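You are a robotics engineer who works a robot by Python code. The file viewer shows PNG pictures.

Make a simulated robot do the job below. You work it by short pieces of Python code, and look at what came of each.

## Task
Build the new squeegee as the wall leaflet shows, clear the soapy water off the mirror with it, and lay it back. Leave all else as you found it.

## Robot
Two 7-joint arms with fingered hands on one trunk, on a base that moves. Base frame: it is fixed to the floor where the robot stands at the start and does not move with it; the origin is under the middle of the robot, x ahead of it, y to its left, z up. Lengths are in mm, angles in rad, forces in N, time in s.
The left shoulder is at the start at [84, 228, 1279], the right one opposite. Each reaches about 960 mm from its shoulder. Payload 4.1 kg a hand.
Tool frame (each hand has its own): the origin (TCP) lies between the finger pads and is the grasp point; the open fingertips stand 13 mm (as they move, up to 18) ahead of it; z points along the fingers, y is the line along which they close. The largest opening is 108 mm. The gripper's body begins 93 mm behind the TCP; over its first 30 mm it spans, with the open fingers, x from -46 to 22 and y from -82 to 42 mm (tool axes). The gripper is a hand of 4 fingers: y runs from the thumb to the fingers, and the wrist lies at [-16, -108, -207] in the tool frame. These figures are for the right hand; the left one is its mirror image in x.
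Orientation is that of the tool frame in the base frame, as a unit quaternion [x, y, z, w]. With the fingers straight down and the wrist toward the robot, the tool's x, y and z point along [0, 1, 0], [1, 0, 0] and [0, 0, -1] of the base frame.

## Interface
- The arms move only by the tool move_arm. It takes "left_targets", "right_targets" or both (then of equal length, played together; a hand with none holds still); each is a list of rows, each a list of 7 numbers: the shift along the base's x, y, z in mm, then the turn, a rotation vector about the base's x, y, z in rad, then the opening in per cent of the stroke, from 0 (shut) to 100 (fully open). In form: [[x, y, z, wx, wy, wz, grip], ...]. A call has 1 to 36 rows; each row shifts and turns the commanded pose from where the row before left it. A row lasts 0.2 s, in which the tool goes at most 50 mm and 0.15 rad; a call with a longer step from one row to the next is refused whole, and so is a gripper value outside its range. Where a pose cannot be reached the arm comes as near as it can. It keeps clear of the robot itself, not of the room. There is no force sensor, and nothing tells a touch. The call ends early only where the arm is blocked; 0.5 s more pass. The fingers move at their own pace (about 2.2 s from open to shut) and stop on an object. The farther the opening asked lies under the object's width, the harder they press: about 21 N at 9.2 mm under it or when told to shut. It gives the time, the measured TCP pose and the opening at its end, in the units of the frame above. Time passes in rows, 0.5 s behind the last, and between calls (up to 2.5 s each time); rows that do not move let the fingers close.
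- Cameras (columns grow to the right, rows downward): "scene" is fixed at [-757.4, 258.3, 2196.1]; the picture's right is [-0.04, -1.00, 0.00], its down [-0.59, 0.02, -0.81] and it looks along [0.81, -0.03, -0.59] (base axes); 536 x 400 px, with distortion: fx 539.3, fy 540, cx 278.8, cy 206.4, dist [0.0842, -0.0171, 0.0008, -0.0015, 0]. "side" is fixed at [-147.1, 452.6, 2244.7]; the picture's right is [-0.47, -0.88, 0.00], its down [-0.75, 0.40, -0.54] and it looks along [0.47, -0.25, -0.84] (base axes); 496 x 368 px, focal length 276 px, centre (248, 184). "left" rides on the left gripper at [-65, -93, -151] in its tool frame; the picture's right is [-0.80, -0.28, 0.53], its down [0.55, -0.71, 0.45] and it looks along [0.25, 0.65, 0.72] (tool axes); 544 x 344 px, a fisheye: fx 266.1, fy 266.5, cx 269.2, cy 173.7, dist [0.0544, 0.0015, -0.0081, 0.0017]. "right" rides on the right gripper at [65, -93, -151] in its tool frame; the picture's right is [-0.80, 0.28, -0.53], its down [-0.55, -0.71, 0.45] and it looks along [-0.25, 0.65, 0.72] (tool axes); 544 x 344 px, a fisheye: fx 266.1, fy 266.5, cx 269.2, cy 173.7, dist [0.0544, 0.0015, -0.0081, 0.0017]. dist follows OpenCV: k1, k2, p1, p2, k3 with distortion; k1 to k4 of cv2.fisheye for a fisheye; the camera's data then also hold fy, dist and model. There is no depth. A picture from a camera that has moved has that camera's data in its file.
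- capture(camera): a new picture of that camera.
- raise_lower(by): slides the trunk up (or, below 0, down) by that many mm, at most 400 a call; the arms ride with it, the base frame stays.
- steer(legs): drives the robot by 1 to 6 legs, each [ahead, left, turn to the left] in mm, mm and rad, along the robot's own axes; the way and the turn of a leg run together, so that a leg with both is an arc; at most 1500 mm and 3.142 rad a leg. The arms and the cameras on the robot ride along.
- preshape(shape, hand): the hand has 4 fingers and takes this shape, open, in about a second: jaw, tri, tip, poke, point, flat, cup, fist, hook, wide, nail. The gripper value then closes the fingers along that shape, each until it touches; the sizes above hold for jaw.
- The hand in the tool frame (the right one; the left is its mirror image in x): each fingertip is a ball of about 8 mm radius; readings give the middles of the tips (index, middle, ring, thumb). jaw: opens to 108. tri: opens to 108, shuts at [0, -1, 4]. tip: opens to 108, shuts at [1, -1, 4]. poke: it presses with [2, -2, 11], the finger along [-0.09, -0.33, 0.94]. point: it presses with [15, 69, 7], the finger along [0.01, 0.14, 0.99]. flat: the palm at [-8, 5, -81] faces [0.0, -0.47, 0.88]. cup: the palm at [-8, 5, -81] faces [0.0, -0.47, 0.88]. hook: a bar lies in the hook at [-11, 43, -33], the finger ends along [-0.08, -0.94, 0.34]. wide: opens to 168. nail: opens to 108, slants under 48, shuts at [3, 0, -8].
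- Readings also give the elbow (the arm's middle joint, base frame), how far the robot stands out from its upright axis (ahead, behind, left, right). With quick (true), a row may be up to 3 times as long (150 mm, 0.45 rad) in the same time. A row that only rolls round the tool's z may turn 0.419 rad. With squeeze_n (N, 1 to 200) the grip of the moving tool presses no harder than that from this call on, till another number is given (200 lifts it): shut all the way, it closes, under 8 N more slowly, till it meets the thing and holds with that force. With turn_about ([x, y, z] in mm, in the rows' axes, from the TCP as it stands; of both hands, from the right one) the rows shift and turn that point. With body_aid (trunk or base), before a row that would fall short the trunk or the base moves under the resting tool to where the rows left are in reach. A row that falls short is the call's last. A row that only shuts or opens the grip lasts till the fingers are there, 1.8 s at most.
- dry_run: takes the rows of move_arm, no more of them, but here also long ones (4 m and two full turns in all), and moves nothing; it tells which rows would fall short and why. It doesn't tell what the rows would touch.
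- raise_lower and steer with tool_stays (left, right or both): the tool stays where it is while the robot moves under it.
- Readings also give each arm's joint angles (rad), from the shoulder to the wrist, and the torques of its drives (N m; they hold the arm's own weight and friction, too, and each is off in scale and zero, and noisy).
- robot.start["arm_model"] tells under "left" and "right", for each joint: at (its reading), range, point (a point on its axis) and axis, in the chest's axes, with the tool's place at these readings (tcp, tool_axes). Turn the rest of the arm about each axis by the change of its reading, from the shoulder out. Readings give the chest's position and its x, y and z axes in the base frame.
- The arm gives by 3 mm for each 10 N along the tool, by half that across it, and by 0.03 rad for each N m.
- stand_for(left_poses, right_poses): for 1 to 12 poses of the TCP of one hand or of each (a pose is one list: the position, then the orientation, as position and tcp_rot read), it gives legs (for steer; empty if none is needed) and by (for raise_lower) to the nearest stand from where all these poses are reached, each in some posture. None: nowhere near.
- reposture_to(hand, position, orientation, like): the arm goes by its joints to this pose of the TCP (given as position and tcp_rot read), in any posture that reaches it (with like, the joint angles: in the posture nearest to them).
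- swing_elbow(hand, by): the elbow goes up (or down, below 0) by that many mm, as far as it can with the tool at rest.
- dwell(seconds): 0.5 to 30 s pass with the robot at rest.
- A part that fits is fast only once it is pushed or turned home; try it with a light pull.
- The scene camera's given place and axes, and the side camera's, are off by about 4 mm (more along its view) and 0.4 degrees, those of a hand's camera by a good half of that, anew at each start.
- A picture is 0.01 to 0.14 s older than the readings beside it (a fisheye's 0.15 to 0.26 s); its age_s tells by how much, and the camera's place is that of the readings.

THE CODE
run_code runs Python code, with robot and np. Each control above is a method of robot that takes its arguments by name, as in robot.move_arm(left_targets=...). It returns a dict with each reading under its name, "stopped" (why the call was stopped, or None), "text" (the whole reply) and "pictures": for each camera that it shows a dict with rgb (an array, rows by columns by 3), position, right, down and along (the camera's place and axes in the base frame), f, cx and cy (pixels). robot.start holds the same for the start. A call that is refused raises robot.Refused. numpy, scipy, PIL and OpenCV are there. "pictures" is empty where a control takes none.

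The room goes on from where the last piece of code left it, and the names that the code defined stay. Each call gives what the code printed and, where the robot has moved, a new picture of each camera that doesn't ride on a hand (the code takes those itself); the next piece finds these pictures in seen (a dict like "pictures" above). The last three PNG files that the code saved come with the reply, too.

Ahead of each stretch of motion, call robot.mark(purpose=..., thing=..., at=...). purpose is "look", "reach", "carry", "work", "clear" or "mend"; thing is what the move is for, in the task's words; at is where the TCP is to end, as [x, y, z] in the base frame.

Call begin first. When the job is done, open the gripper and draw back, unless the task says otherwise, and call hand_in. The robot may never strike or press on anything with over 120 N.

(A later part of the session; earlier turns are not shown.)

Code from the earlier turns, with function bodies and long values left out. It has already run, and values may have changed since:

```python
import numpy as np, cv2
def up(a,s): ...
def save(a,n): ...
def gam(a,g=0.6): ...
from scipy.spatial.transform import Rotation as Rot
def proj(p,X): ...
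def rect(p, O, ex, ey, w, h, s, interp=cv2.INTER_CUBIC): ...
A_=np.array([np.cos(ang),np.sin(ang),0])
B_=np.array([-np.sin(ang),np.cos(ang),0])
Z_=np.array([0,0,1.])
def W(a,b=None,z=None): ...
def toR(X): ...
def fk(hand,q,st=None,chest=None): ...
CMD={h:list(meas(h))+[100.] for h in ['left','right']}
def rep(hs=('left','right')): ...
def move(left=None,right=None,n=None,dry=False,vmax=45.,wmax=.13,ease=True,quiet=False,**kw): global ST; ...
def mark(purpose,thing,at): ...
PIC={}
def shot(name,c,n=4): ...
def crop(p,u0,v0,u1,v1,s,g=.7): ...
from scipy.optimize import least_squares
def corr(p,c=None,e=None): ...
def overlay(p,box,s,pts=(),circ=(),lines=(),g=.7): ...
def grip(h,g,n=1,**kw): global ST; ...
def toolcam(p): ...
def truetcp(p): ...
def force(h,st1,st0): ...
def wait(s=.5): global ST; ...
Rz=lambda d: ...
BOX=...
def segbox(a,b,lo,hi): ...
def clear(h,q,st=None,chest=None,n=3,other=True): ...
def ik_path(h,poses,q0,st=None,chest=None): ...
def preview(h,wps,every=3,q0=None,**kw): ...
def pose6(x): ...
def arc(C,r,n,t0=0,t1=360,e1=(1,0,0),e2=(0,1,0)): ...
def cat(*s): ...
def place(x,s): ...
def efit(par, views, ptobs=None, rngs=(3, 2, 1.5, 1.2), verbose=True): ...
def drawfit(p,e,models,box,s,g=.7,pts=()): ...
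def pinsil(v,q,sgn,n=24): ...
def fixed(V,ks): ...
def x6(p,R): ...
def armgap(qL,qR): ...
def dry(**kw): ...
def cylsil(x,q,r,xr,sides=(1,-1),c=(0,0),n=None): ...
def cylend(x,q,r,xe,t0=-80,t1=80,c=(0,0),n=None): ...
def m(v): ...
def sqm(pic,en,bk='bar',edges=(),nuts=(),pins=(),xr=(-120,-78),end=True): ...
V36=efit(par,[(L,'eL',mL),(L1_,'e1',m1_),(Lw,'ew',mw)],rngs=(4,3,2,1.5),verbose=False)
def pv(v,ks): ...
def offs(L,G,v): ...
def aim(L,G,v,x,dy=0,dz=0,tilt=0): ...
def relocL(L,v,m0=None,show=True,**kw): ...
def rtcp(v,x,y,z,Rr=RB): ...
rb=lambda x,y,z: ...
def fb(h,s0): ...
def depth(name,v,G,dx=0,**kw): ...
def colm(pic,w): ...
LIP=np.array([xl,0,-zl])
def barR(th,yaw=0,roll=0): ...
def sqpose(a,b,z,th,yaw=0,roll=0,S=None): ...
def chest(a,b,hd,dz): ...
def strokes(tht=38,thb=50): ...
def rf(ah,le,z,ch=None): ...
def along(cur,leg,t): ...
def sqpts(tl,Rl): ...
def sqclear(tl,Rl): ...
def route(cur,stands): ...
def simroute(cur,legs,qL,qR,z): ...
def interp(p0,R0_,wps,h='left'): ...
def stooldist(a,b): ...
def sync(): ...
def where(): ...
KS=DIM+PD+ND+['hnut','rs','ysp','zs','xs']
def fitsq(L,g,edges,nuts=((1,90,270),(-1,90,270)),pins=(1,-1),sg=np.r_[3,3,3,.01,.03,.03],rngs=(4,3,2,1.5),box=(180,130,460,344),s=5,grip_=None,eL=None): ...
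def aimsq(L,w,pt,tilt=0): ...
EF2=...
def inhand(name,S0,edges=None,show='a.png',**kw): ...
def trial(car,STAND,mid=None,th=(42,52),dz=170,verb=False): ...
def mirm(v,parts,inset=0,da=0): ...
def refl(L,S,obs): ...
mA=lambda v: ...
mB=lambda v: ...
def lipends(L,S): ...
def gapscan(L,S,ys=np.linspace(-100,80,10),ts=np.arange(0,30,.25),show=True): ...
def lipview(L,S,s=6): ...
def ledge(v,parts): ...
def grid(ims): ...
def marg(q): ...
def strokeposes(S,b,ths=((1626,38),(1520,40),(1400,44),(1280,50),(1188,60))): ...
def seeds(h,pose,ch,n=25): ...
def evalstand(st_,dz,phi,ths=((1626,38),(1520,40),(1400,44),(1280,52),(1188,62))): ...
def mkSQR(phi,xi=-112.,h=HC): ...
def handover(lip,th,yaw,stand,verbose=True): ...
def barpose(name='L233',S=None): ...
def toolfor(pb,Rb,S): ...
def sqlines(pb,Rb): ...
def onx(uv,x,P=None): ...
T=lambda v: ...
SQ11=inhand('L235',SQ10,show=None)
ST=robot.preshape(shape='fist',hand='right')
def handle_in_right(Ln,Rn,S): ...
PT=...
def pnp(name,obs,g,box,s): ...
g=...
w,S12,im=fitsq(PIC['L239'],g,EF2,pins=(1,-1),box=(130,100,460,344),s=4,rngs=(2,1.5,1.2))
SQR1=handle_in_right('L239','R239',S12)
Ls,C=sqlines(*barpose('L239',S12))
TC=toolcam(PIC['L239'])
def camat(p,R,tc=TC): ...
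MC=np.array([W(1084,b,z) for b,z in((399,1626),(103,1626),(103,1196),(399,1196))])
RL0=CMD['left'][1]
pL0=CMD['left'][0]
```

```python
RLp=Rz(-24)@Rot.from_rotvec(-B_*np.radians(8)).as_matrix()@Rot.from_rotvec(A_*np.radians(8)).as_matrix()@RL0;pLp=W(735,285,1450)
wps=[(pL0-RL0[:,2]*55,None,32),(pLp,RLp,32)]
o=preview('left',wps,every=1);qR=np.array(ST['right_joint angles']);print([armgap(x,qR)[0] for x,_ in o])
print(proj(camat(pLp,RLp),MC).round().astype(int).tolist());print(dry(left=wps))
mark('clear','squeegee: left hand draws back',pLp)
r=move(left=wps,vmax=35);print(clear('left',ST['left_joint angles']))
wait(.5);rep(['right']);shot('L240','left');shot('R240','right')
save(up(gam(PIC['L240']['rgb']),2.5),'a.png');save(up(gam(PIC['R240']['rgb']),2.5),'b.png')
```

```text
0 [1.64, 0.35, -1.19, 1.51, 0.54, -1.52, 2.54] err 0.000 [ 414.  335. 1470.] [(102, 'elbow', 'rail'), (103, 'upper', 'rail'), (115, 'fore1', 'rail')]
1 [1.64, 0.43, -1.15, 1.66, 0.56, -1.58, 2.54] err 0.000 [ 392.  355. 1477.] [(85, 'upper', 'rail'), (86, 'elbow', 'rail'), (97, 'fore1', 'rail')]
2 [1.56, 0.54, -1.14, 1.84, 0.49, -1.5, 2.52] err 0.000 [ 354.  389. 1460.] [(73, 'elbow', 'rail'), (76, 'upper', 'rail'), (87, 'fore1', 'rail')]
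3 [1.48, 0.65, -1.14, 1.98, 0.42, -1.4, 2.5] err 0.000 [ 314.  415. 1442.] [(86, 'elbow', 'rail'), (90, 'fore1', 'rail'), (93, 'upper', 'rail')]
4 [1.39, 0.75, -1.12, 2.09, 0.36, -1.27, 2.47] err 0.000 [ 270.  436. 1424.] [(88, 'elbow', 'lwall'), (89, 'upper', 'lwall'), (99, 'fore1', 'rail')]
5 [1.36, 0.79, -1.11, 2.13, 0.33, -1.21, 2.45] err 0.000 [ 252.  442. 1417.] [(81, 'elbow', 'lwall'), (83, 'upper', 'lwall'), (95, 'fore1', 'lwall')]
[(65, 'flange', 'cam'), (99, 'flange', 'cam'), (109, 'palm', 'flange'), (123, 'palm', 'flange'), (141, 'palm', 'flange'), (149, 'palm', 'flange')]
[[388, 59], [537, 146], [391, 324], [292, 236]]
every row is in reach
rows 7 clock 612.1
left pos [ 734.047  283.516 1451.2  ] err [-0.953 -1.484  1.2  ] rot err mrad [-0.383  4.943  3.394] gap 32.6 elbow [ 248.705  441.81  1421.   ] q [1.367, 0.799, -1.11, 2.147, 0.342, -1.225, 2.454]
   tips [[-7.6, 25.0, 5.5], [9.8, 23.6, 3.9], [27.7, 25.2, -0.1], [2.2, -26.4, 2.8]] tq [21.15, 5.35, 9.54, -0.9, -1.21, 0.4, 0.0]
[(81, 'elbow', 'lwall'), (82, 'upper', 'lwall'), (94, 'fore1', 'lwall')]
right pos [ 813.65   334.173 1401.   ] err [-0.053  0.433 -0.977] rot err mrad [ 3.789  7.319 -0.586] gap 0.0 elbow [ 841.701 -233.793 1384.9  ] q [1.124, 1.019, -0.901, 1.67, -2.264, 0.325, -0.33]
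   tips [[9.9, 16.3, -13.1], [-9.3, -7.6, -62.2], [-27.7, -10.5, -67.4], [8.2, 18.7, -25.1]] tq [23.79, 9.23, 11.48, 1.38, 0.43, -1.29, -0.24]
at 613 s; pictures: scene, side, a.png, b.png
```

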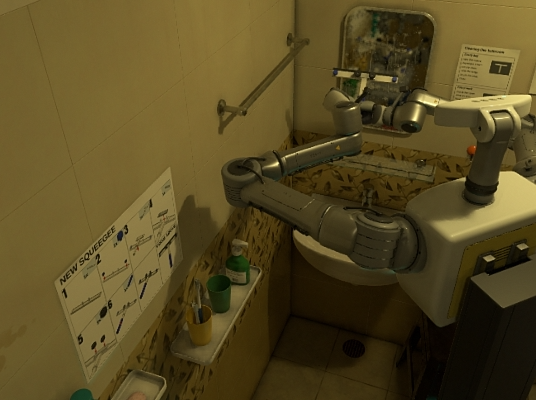

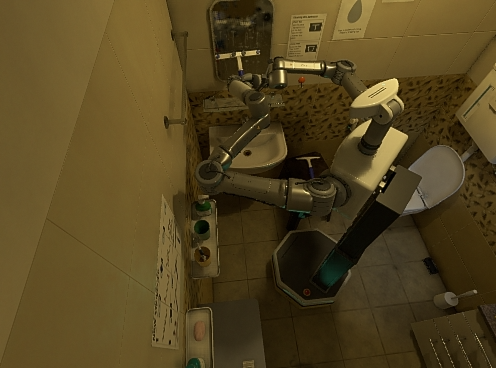

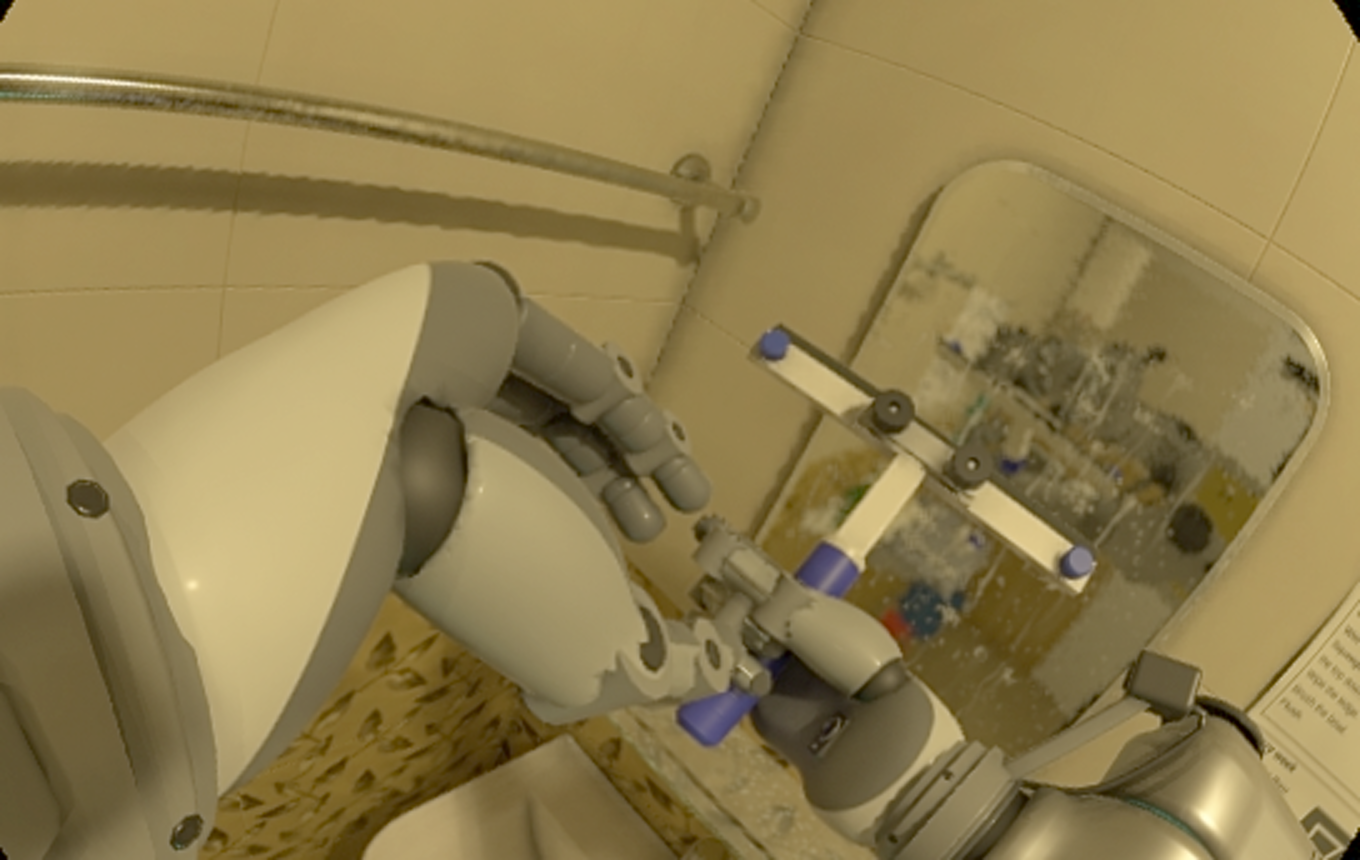

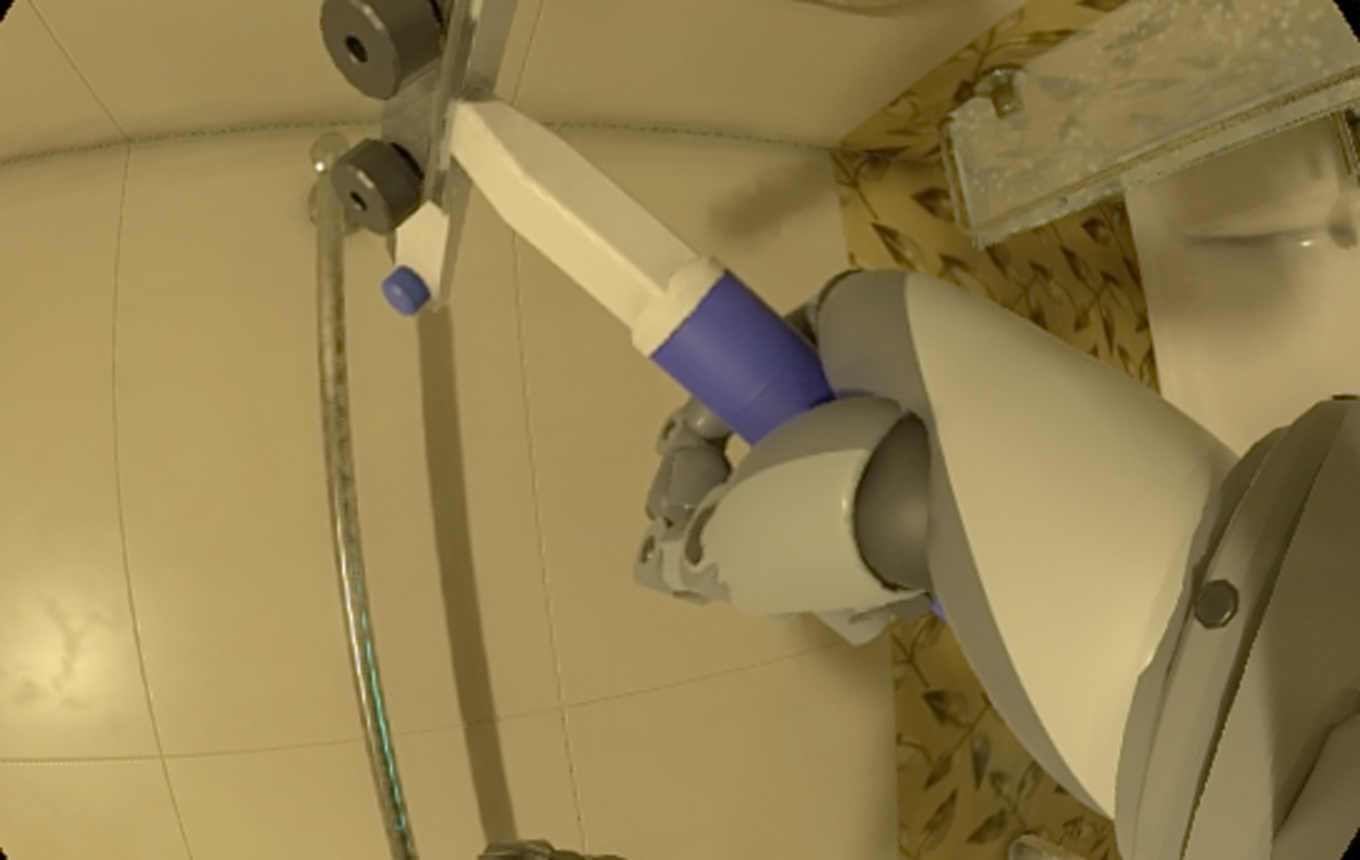

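```python
def mR(P,en=None,key='bar'):
    def m(v):
        q=corr(P,None,v[en]) if en else corr(P);w={**v,'bar':v[key]}
        p,R=pose6(w['bar']);d=R.T@(q['position']-p)
        S=[]
        for s in(1,-1):
            th=np.degrees(np.arctan2(d[1]-s*24.12,d[0]))
            S.append(place(w['bar'],cat(arc((0,s*24.12,23.3),10.2,14,th+110,th+250),arc((0,s*24.12,23.5),2.87,10,0,324))))
        S.append(pinsil(w,q,1))
        S.append(cylsil(w['bar'],q,11.9,(-77,-96),c=(.1,4.5)));S.append(cylend(w['bar'],q,11.9,-74.7,-60,60,c=(.1,4.5)))
        return cat(*S)
    return m
Rr=PIC['R240'];tp,Rt=truetcp(Rr);g=x6(tp+Rt@SQR1[0],Rt@SQR1[1])
PT['gc1']=(-74.7,0,4.5)
g=pnp('R240',dict(nn=(356,47),nf=(358,201),pf=(398,295),gc1=(688,314)),g,np.array([0,0]),2.5)
par=dict(bar=(g,np.r_[3,3,3,.03,.03,.03]),**fixed(V36,KS));m=mR(Rr)
w=efit(par,[(Rr,None,m)],rngs=(3,2,1.5,1.2),verbose=False)
p_,R_=pose6(w['bar']);SQR2=(Rt.T@(p_-tp),Rt.T@R_);print(SQR2,SQR1)
save(drawfit(Rr,None,[m(w)[0]],(110,0,360,200),5.5,g=.6),'a.png')
```

```text
pnp res [-0.3  0.5  0.3 -1.  -0.3  0.5  0.2  0.1]
(array([115.323,  31.424, -69.263]), array([[ 0.988, -0.052,  0.142],
       [ 0.152,  0.298, -0.943],
       [ 0.007,  0.953,  0.302]])) (array([112.643,  30.737, -69.76 ]), array([[ 0.988, -0.052,  0.146],
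       [ 0.154,  0.305, -0.94 ],
       [ 0.004,  0.951,  0.31 ]]))
at 613 s; pictures: a.png
```

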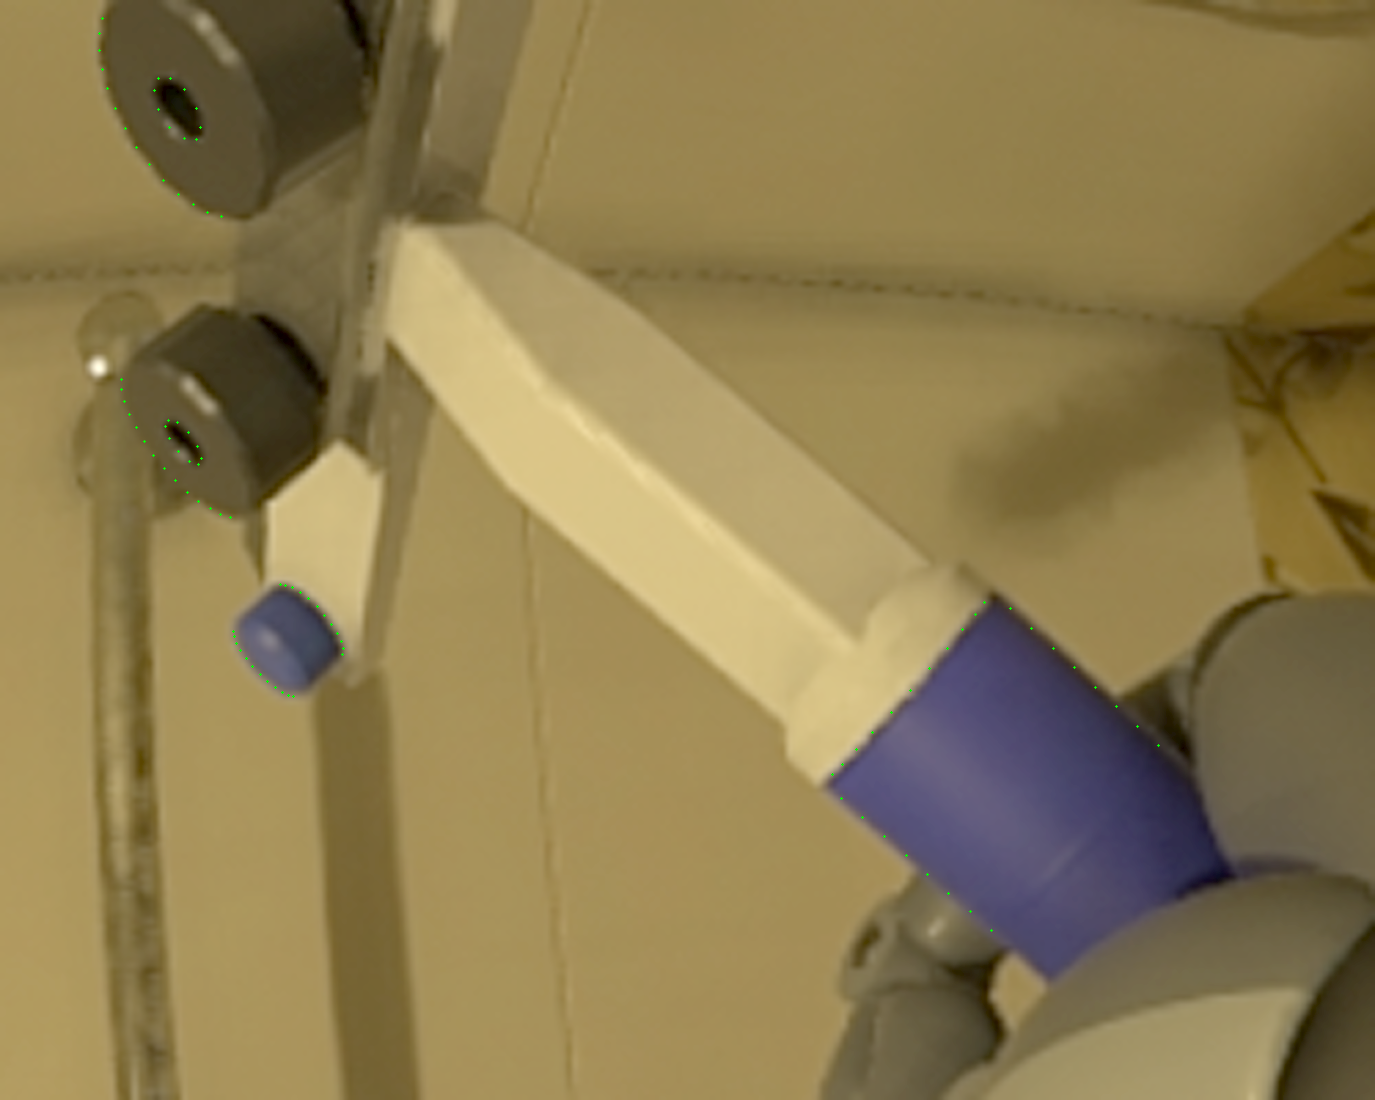

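```python
def inR(name,S0,show=None,rngs=(4,3,2,1.5,1.2)):
    P=PIC[name];tp,Rt=truetcp(P);g=x6(tp+Rt@S0[0],Rt@S0[1])
    par=dict(bar=(g,np.r_[3,3,3,.03,.03,.03]),**fixed(V36,KS));m=mR(P)
    w=efit(par,[(P,None,m)],rngs=rngs,verbose=False);p_,R_=pose6(w['bar']);S=(Rt.T@(p_-tp),Rt.T@R_)
    d=np.degrees(Rot.from_matrix(SQR2[1].T@S[1]).as_rotvec());dl=SQR2[1].T@(S[0]+S[1]@LIP-SQR2[0]-SQR2[1]@LIP)
    print('in fist vs first: rot(bar xyz) deg',d.round(2),'lip shift (bar xyz)',dl.round(1),'| lip ends',[toR(p_+R_@(LIP+[0,y,0])).round(1).tolist() for y in(110,-110)])
    if show: save(drawfit(P,None,[m(w)[0]],(90,0,360,200),4.5,g=.6),show)
    return S
def mirview(name,s=1.6,g=.8):
    P=PIC[name];q=corr(P) if 'hand' in P else P
    return rect(q,W(1084,430,1670),-B_,-Z_,360,510,s)
def fistgap(tp,Rt):
    cs=[([9,32,-50],[9,22,-18],14),([9,30,-70],[-28,25,-72],18),([-10,28,-38],[-28,24,-44],14)]
    return min((round(segbox(tp+Rt@np.array(a,float),tp+Rt@np.array(b,float),*BOX[k])-r_),k) for a,b,r_ in cs for k in('glass','mirror','fwall'))
def simstroke(S,wps,q0=None,p0=None):
    p,R=p0 or CMD['right'][:2];ps=interp(p,R,wps,'right');o=ik_path('right',ps,ST['right_joint angles'] if q0 is None else q0);qL=np.array(ST['left_joint angles'])
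    for i,((q,e),(p,R)) in enumerate(zip(o,ps)):
        if i%2==0 or i==len(o)-1: print(i,toR(p+R@(S[0]+S[1]@LIP)).round(),q.round(2),'%.3f'%e,clear('right',q,n=1),fistgap(p,R),armgap(qL,q)[0],toR(fk('right',q)[2][3]).round())
    return o[-1][0],ps[-1]
TH=((1626,40),(1500,40),(1300,48),(1188,60))
wp=lambda b,S,a=1084,TH=TH:[(*sqpose(a,b,z,t,0,0,S),0) for z,t in TH]
q1,e1=simstroke(SQR2,[(*sqpose(1060,295,1626,40,0,0,SQR2),0)]+wp(295,SQR2))
q2,e2=simstroke(SQR2,[(*sqpose(1050,295,1200,60,0,0,SQR2),0),(*sqpose(1050,205,1626,40,0,0,SQR2),0)]+wp(205,SQR2),q1,e1)
```

```text
0 [ 962.  292. 1482.] [ 1.17  1.03 -0.95  1.63 -2.22  0.31 -0.36] 0.000 [(156, 'wrist', 'mirror')] (187, 'mirror') (155, 'palm', 'flange') [ 844. -229. 1398.]
2 [1005.  293. 1545.] [ 1.36  1.07 -1.1   1.48 -2.02  0.29 -0.47] 0.000 [(121, 'wrist', 'mirror')] (140, 'mirror') (169, 'palm', 'flange') [ 844. -219. 1456.]
4 [1052.  295. 1615.] [ 1.53  1.06 -1.24  1.27 -1.68  0.27 -0.76] 0.000 [(79, 'wrist', 'mirror')] (89, 'mirror') (206, 'palm', 'flange') [ 836. -201. 1502.]
6 [1084.  295. 1580.] [ 1.45  1.03 -1.24  1.18 -1.46  0.2  -1.05] 0.000 [(47, 'wrist', 'mirror')] (56, 'mirror') (228, 'palm', 'wrist') [ 839. -194. 1472.]
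8 [1084.  295. 1495.] [ 1.36  1.   -1.31  1.2  -1.55  0.06 -0.97] 0.000 [(47, 'wrist', 'mirror')] (57, 'mirror') (236, 'palm', 'wrist') [ 842. -194. 1439.]
10 [1084.  295. 1402.] [ 1.23  0.94 -1.27  1.17 -1.67 -0.01 -0.88] 0.000 [(52, 'wrist', 'mirror')] (63, 'mirror') (262, 'palm', 'wrist') [ 840. -190. 1391.]
12 [1084.  295. 1310.] [ 1.2   0.88 -1.42  1.1  -1.74 -0.15 -0.72] 0.000 [(57, 'wrist', 'mirror')] (69, 'mirror') (304, 'palm', 'wrist') [ 834. -174. 1367.]
14 [1084.  295. 1211.] [ 1.2   0.8  -1.57  1.01 -1.82 -0.25 -0.41] 0.000 [(19, 'palm', 'glass')] (21, 'glass') (348, 'palm', 'wrist') [ 824. -150. 1348.]
15 [1084.  295. 1188.] [ 1.2   0.78 -1.61  0.98 -1.83 -0.28 -0.34] 0.000 [(8, 'palm', 'glass')] (8, 'glass') (346, 'wrist', 'upper') [ 822. -144. 1343.]
0 [1067.  295. 1194.] [ 1.14  0.8  -1.5   1.05 -1.75 -0.23 -0.51] 0.000 [(25, 'palm', 'glass')] (22, 'glass') (343, 'palm', 'wrist') [ 823. -158. 1331.]
2 [1051.  281. 1267.] [ 1.08  0.9  -1.37  1.28 -1.16 -0.18 -1.23] 0.000 [(77, 'wrist', 'glass')] (84, 'glass') (292, 'palm', 'wrist') [ 832. -202. 1333.]
4 [1052.  261. 1363.] [ 1.29  1.05 -1.59  1.45 -0.91 -0.26 -1.37] 0.000 [(109, 'wrist', 'mirror')] (109, 'mirror') (259, 'palm', 'wrist') [ 845. -223. 1417.]
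6 [1052.  240. 1459.] [ 1.49  1.17 -1.7   1.55 -0.78 -0.25 -1.45] 0.000 [(110, 'wrist', 'mirror')] (102, 'mirror') (234, 'palm', 'flange') [ 842. -247. 1485.]
8 [1051.  220. 1554.] [ 1.68  1.27 -1.8   1.6  -0.7  -0.18 -1.51] 0.000 [(106, 'palm', 'mirror')] (95, 'mirror') (231, 'palm', 'flange') [ 829. -271. 1540.]
10 [1072.  205. 1626.] [ 1.71  1.31 -1.71  1.51 -0.71 -0.02 -1.55] 0.000 [(78, 'palm', 'mirror')] (68, 'mirror') (264, 'palm', 'flange') [ 824. -286. 1551.]
12 [1084.  205. 1550.] [ 1.42  1.27 -1.48  1.5  -0.78 -0.06 -1.63] 0.000 [(66, 'palm', 'mirror')] (56, 'mirror') (273, 'palm', 'flange') [ 840. -286. 1485.]
14 [1084.  205. 1459.] [ 1.15  1.19 -1.28  1.48 -0.89 -0.09 -1.67] 0.000 [(69, 'palm', 'mirror')] (59, 'mirror') (290, 'palm', 'flange') [ 844. -286. 1412.]
16 [1084.  205. 1362.] [ 0.89  1.06 -1.04  1.42 -1.   -0.05 -1.71] 0.000 [(77, 'palm', 'mirror')] (66, 'mirror') (323, 'palm', 'flange') [ 832. -284. 1324.]
18 [1085.  205. 1259.] [ 0.66  0.86 -0.78  1.32 -1.06  0.07 -1.82] 0.000 [(27, 'wrist', 'glass')] (48, 'glass') (369, 'palm', 'flange') [ 794. -276. 1229.]
20 [1084.  205. 1188.] [ 0.57  0.75 -0.69  1.25 -1.03  0.14 -1.88] 0.000 [(8, 'palm', 'glass')] (8, 'glass') (395, 'palm', 'wrist') [ 767. -268. 1187.]
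at 613 s; pictures: none, as the robot has not moved
```

```python
p,R=sqpose(1073,295,1622,40,.5,0,SQR2)
mark('reach','mirror: top left, with the squeegee',sqpose(1084,295,1622,40,.5,0,SQR2)[0])
r=move(right=[(p,R,0)],vmax=35)
wait(.5);shot('L241','left');shot('R241','right');SQR3=inR('R241',SQR2)
save(up(gam(PIC['R241']['rgb']),2.5),'b.png');save(crop(PIC['L241'],330,20,544,250,5,.7),'a.png')
```

```text
rows 8 clock 614.8
right pos [ 951.495  357.674 1541.2  ] err [0.587 1.031 0.391] rot err mrad [5.501 4.243 7.497] gap 0.0 elbow [ 837.154 -202.029 1502.   ] q [1.501, 1.051, -1.232, 1.213, -1.489, 0.25, -0.988]
   tips [[9.9, 16.3, -13.1], [-9.3, -7.6, -62.2], [-27.7, -10.5, -67.4], [8.2, 18.7, -25.1]] tq [27.18, 8.63, 10.83, -0.6, 0.91, -1.68, -0.24]
in fist vs first: rot(bar xyz) deg [0.14 0.44 0.47] lip shift (bar xyz) [-0.1  1.3 -1.4] | lip ends [[1073.5, 407.2, 1619.7], [1078.5, 187.3, 1619.9]]
at 615 s; pictures: scene, side, b.png, a.png
```

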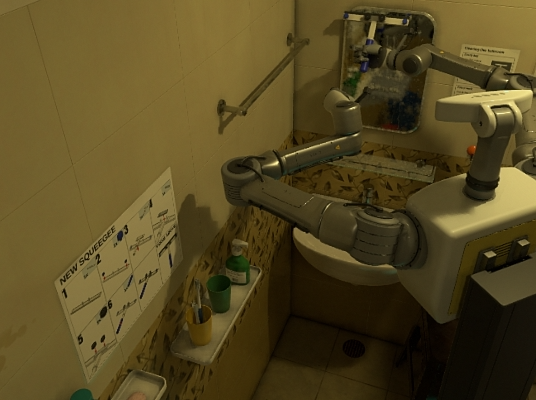

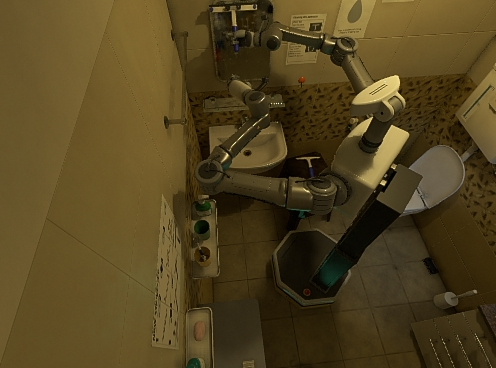

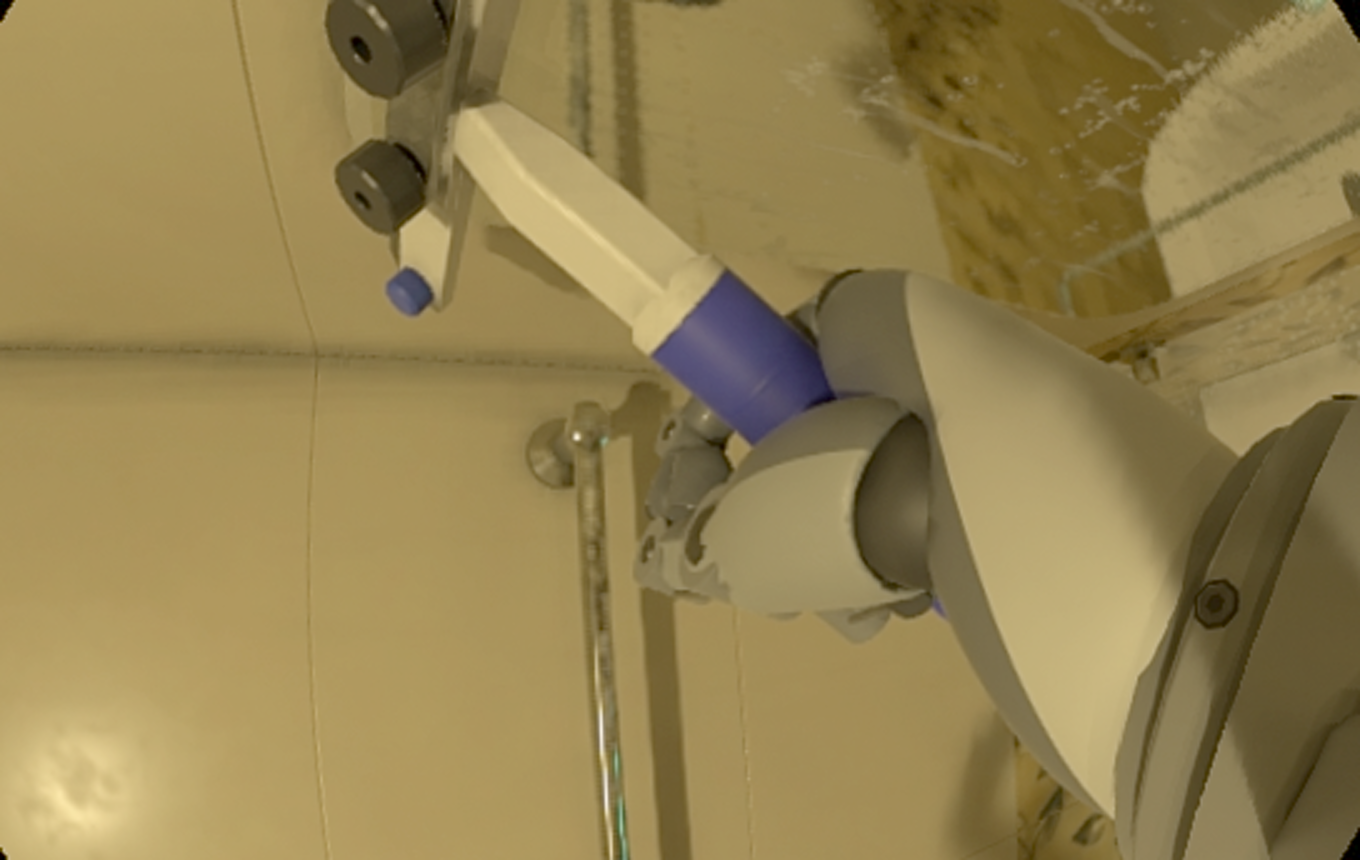

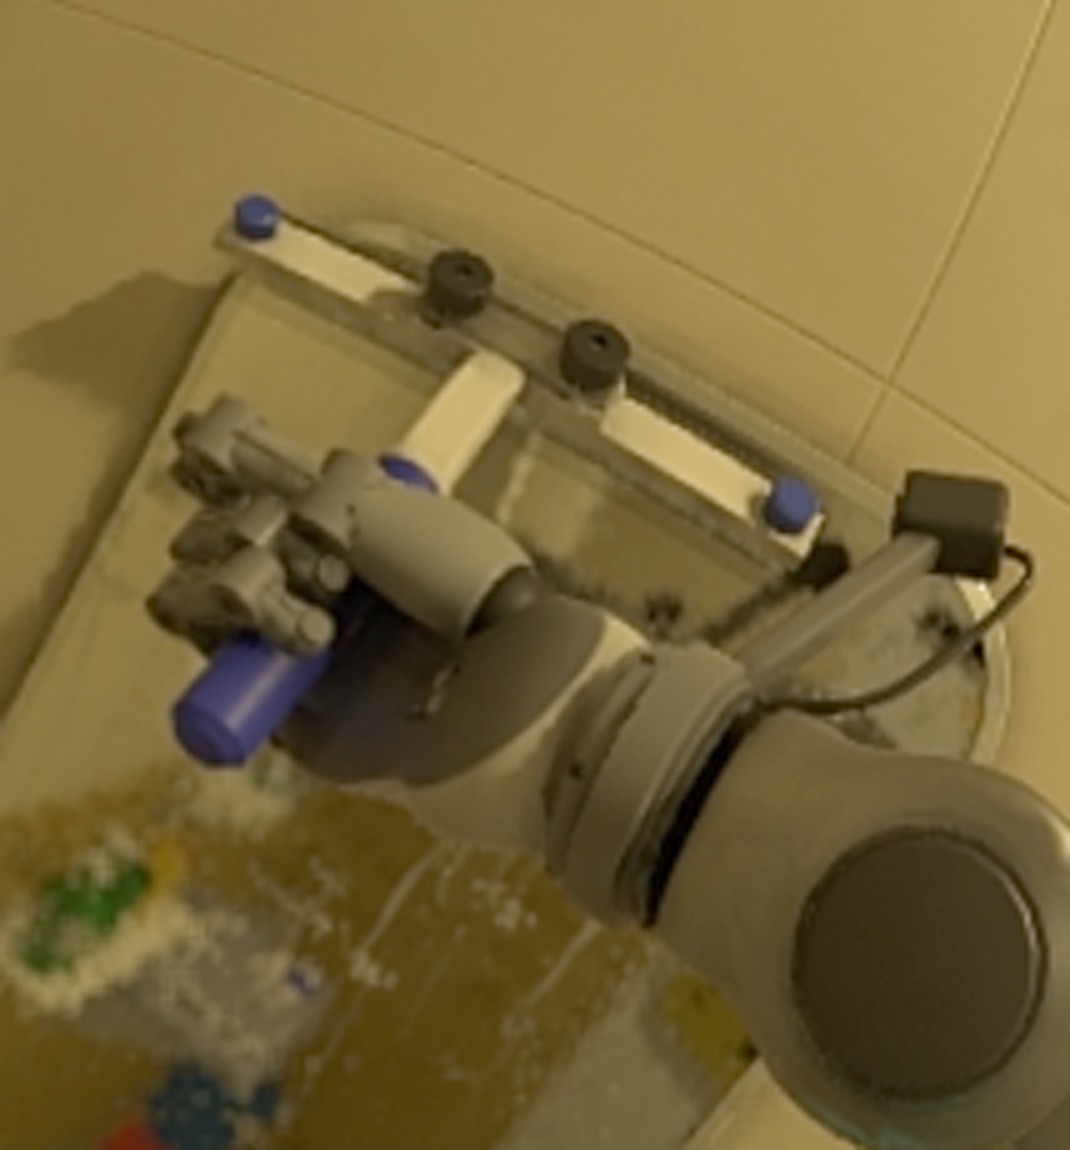

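```python
stF=dict(ST)
p,R=sqpose(1086,295,1622,40,0,0,SQR2)
mark('work','mirror: set the blade on at the top left',p)
r=move(right=[(p,R,0)],n=3)
wait(.5);shot('R242','right');shot('L242','left');SQR4=inR('R242',SQR3,show='b.png');print(force('right',ST,stF).round(1));rep(['right'])
save(crop(PIC['L242'],330,20,544,250,5,.7),'a.png')
```

```text
rows 3 clock 616.6
right pos [ 965.288  359.898 1541.3  ] err [0.838 2.192 0.491] rot err mrad [ 1.54   4.157 -2.433] gap 0.0 elbow [ 836.439 -195.834 1497.9  ] q [1.485, 1.031, -1.206, 1.164, -1.452, 0.26, -1.052]
   tips [[9.9, 16.3, -13.1], [-9.3, -7.6, -62.2], [-27.3, -9.5, -67.6], [8.2, 18.7, -25.1]] tq [26.47, 8.84, 10.57, -0.78, 0.9, -1.66, -0.12]
in fist vs first: rot(bar xyz) deg [2.44 1.71 0.94] lip shift (bar xyz) [-0.8  0.3 -1.1] | lip ends [[1083.0, 407.9, 1621.1], [1092.5, 188.1, 1617.6]]
[0.4 1.6 0.5]
right pos [ 965.495  359.659 1540.9  ] err [1.045 1.953 0.091] rot err mrad [ 1.54   4.157 -2.433] gap 0.0 elbow [ 836.439 -195.834 1497.9  ] q [1.484, 1.031, -1.206, 1.166, -1.452, 0.26, -1.052]
   tips [[9.9, 16.3, -13.1], [-9.3, -7.6, -62.2], [-27.3, -9.5, -67.6], [8.2, 18.7, -25.1]] tq [26.45, 8.91, 10.67, -0.8, 1.05, -1.49, -0.17]
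at 617 s; pictures: scene, side, b.png, a.png
```

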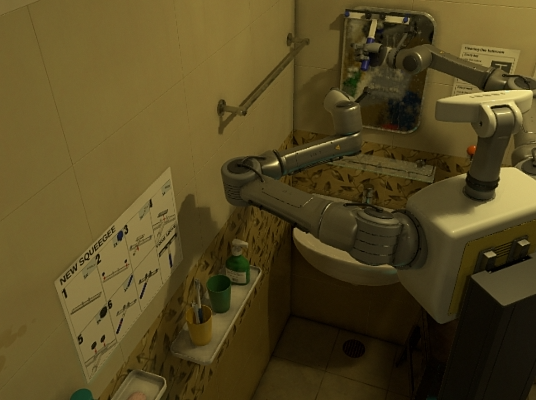

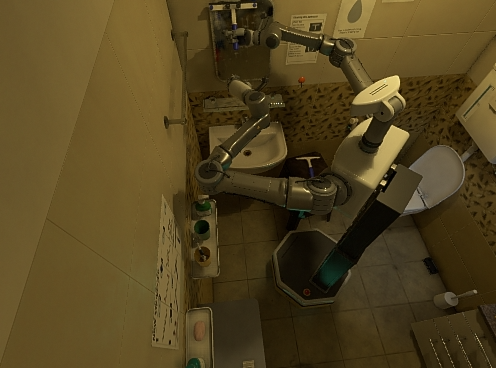

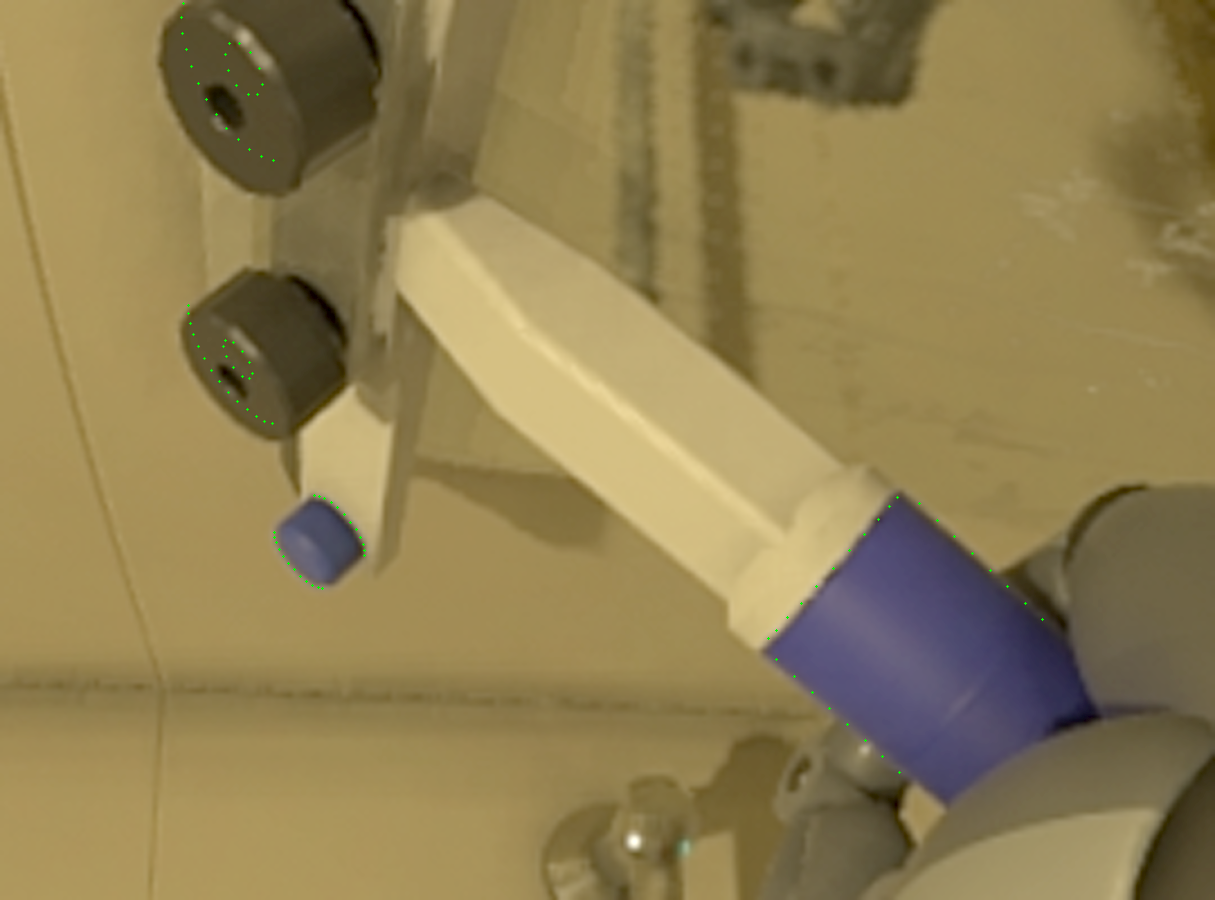

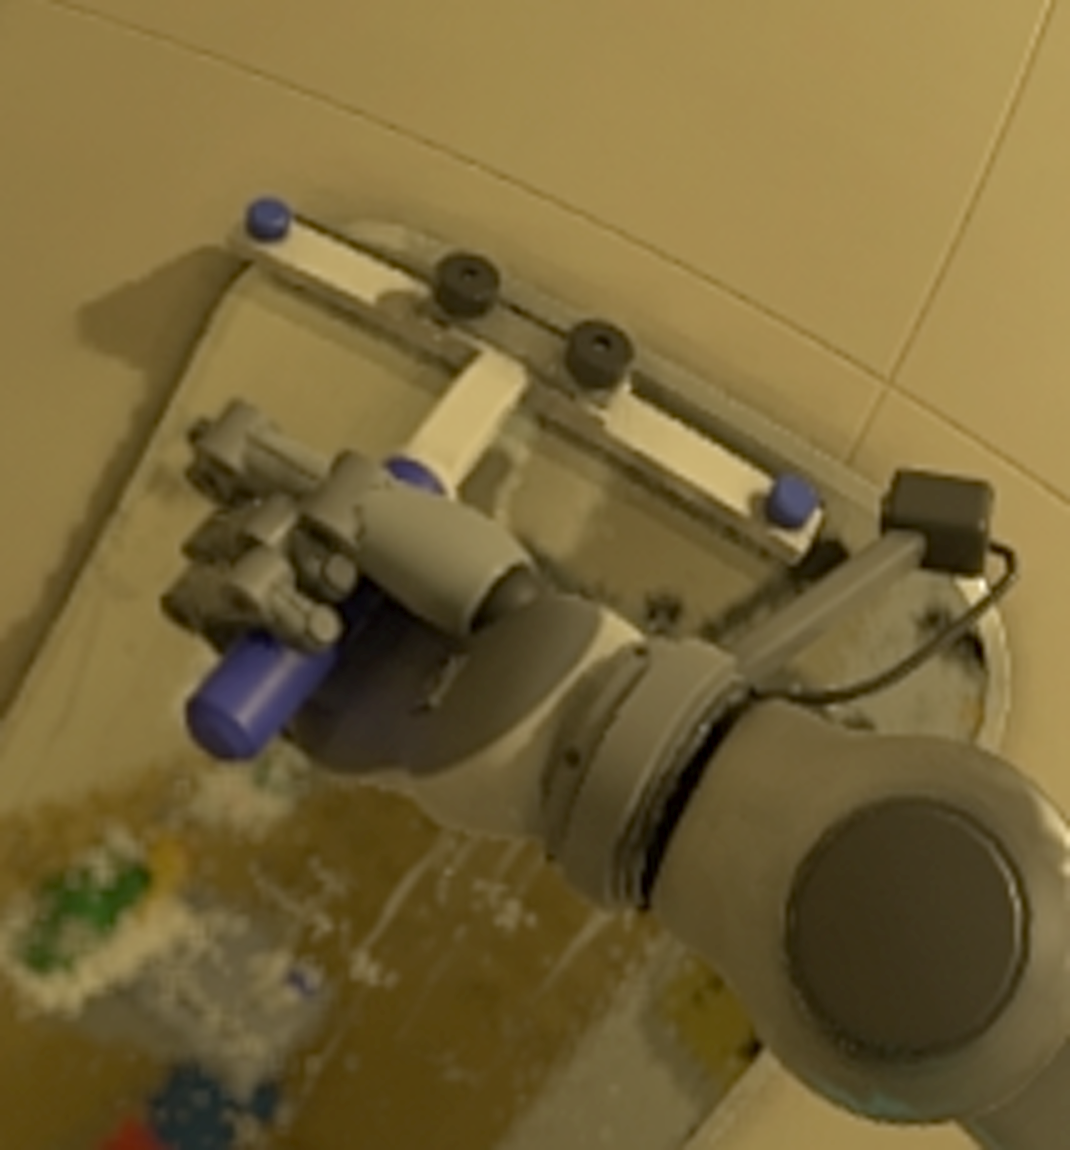

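```python
def track(P,Pref,uv,hw=9,sr=45):
    g=lambda p:cv2.GaussianBlur(np.log(p['rgb'].astype(np.float32)+8),(0,0),.6)
    A,B=[cv2.copyMakeBorder(g(p),80,80,80,80,cv2.BORDER_REPLICATE) for p in(Pref,P)];u,v=int(round(uv[0]))+80,int(round(uv[1]))+80
    T=A[v-hw:v+hw+1,u-hw:u+hw+1];Sx=B[v-sr-hw:v+sr+hw+1,u-sr-hw:u+sr+hw+1];r=cv2.matchTemplate(Sx,T,cv2.TM_SQDIFF);y,x=np.unravel_index(r.argmin(),r.shape)
    return np.array(uv)+[x-sr,y-sr],r.min()/T.size
REF=[('R240',SQR2)]
def inR2(name,show=None,ref=0):
    rn,S0=REF[ref];P=PIC[name];Pr=PIC[rn];tc=toolcam(P);obs={}
    for k,hw in(('nn',16),('nf',13),('pf',9),('gc1',20)):
        uv=proj(tc,S0[0]+S0[1]@np.array(PT[k]));u2,e=track(P,Pr,uv,hw,sr=30);obs[k]=u2
    X=np.array([PT[k] for k in obs]);uv=np.array(list(obs.values()));piv=np.array([-120,0,4.5])
    def mk(x):
        R=S0[1]@Rot.from_rotvec(x[3:]).as_matrix();return S0[0]+S0[1]@piv+x[:3]-R@piv,R
    def f(x):
        p,R=mk(x);return np.r_[(proj(tc,p+X@R.T)-uv).ravel(),x/np.r_[4,1.5,1.5,.2,.2,.2]]
    r=least_squares(f,np.zeros(6),x_scale=[1,1,1,.01,.01,.01],loss='soft_l1')
    if np.abs(r.fun[:8]).max()>2: print('track res',r.fun[:8].round(1))
    return inR(name,mk(r.x),show=show,rngs=(2.5,2,1.5,1.2))
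SQR4=inR2('R242',show='b.png')
```

```text
in fist vs first: rot(bar xyz) deg [ 0.69 -1.01  0.68] lip shift (bar xyz) [0.  1.9 2.3] | lip ends [[1083.9, 409.6, 1622.0], [1087.6, 189.7, 1622.3]]
at 617 s; pictures: b.png
```

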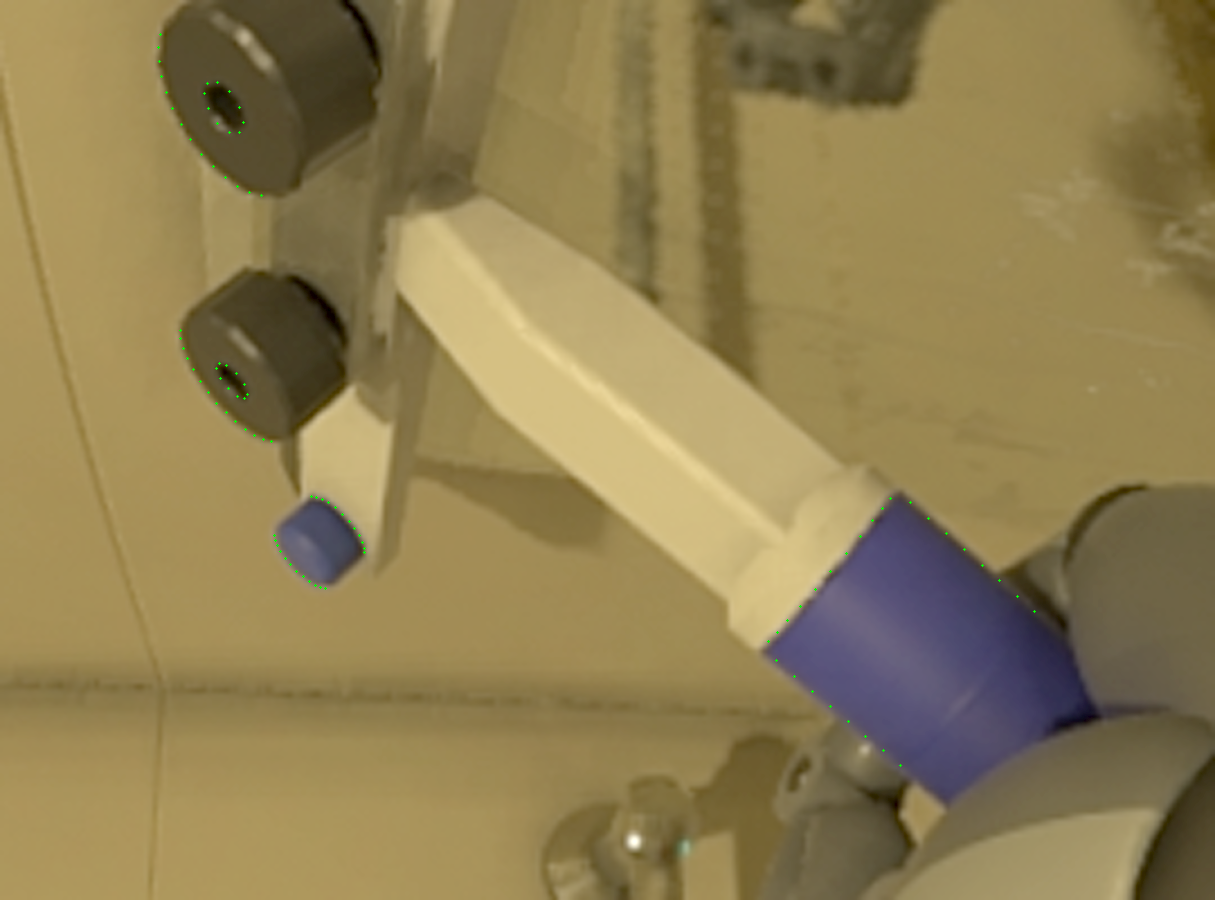

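```python
p,R=sqpose(1092,295,1622,40,0,0,SQR2)
r=move(right=[(p,R,0)],n=2)
wait(.5);shot('R243','right');shot('L243','left');SQR5=inR2('R243',show='b.png');print(force('right',ST,stF).round(1));rep(['right'])
save(crop(PIC['L243'],330,20,544,250,5,.7),'a.png')
```

```text
rows 2 clock 618.1
right pos [ 970.043  358.073 1540.2  ] err [-0.407  0.366 -0.609] rot err mrad [ 3.994  2.985 -3.165] gap 0.0 elbow [ 834.034 -193.148 1489.6  ] q [1.471, 1.025, -1.187, 1.147, -1.428, 0.264, -1.096]
   tips [[9.9, 16.3, -13.1], [-11.3, -8.0, -61.5], [-27.3, -9.5, -67.6], [8.2, 18.7, -25.1]] tq [27.3, 10.02, 10.46, -1.1, 0.99, -1.72, 0.0]
in fist vs first: rot(bar xyz) deg [ 0.72 -2.99  0.97] lip shift (bar xyz) [0.1 2.4 7.9] | lip ends [[1083.3, 407.4, 1627.9], [1086.8, 187.4, 1628.3]]
[-1.2  1.2 -0.4]
right pos [ 970.211  357.926 1540.5  ] err [-0.239  0.22  -0.309] rot err mrad [ 3.76  -0.317 -4.177] gap 0.0 elbow [ 833.    -191.952 1490.7  ] q [1.471, 1.025, -1.189, 1.147, -1.429, 0.264, -1.094]
   tips [[9.9, 16.3, -13.1], [-10.0, -7.6, -61.8], [-27.3, -9.5, -67.6], [8.2, 18.7, -25.1]] tq [27.27, 9.88, 10.47, -1.55, 0.98, -1.69, 0.04]
at 619 s; pictures: scene, side, b.png, a.png
```

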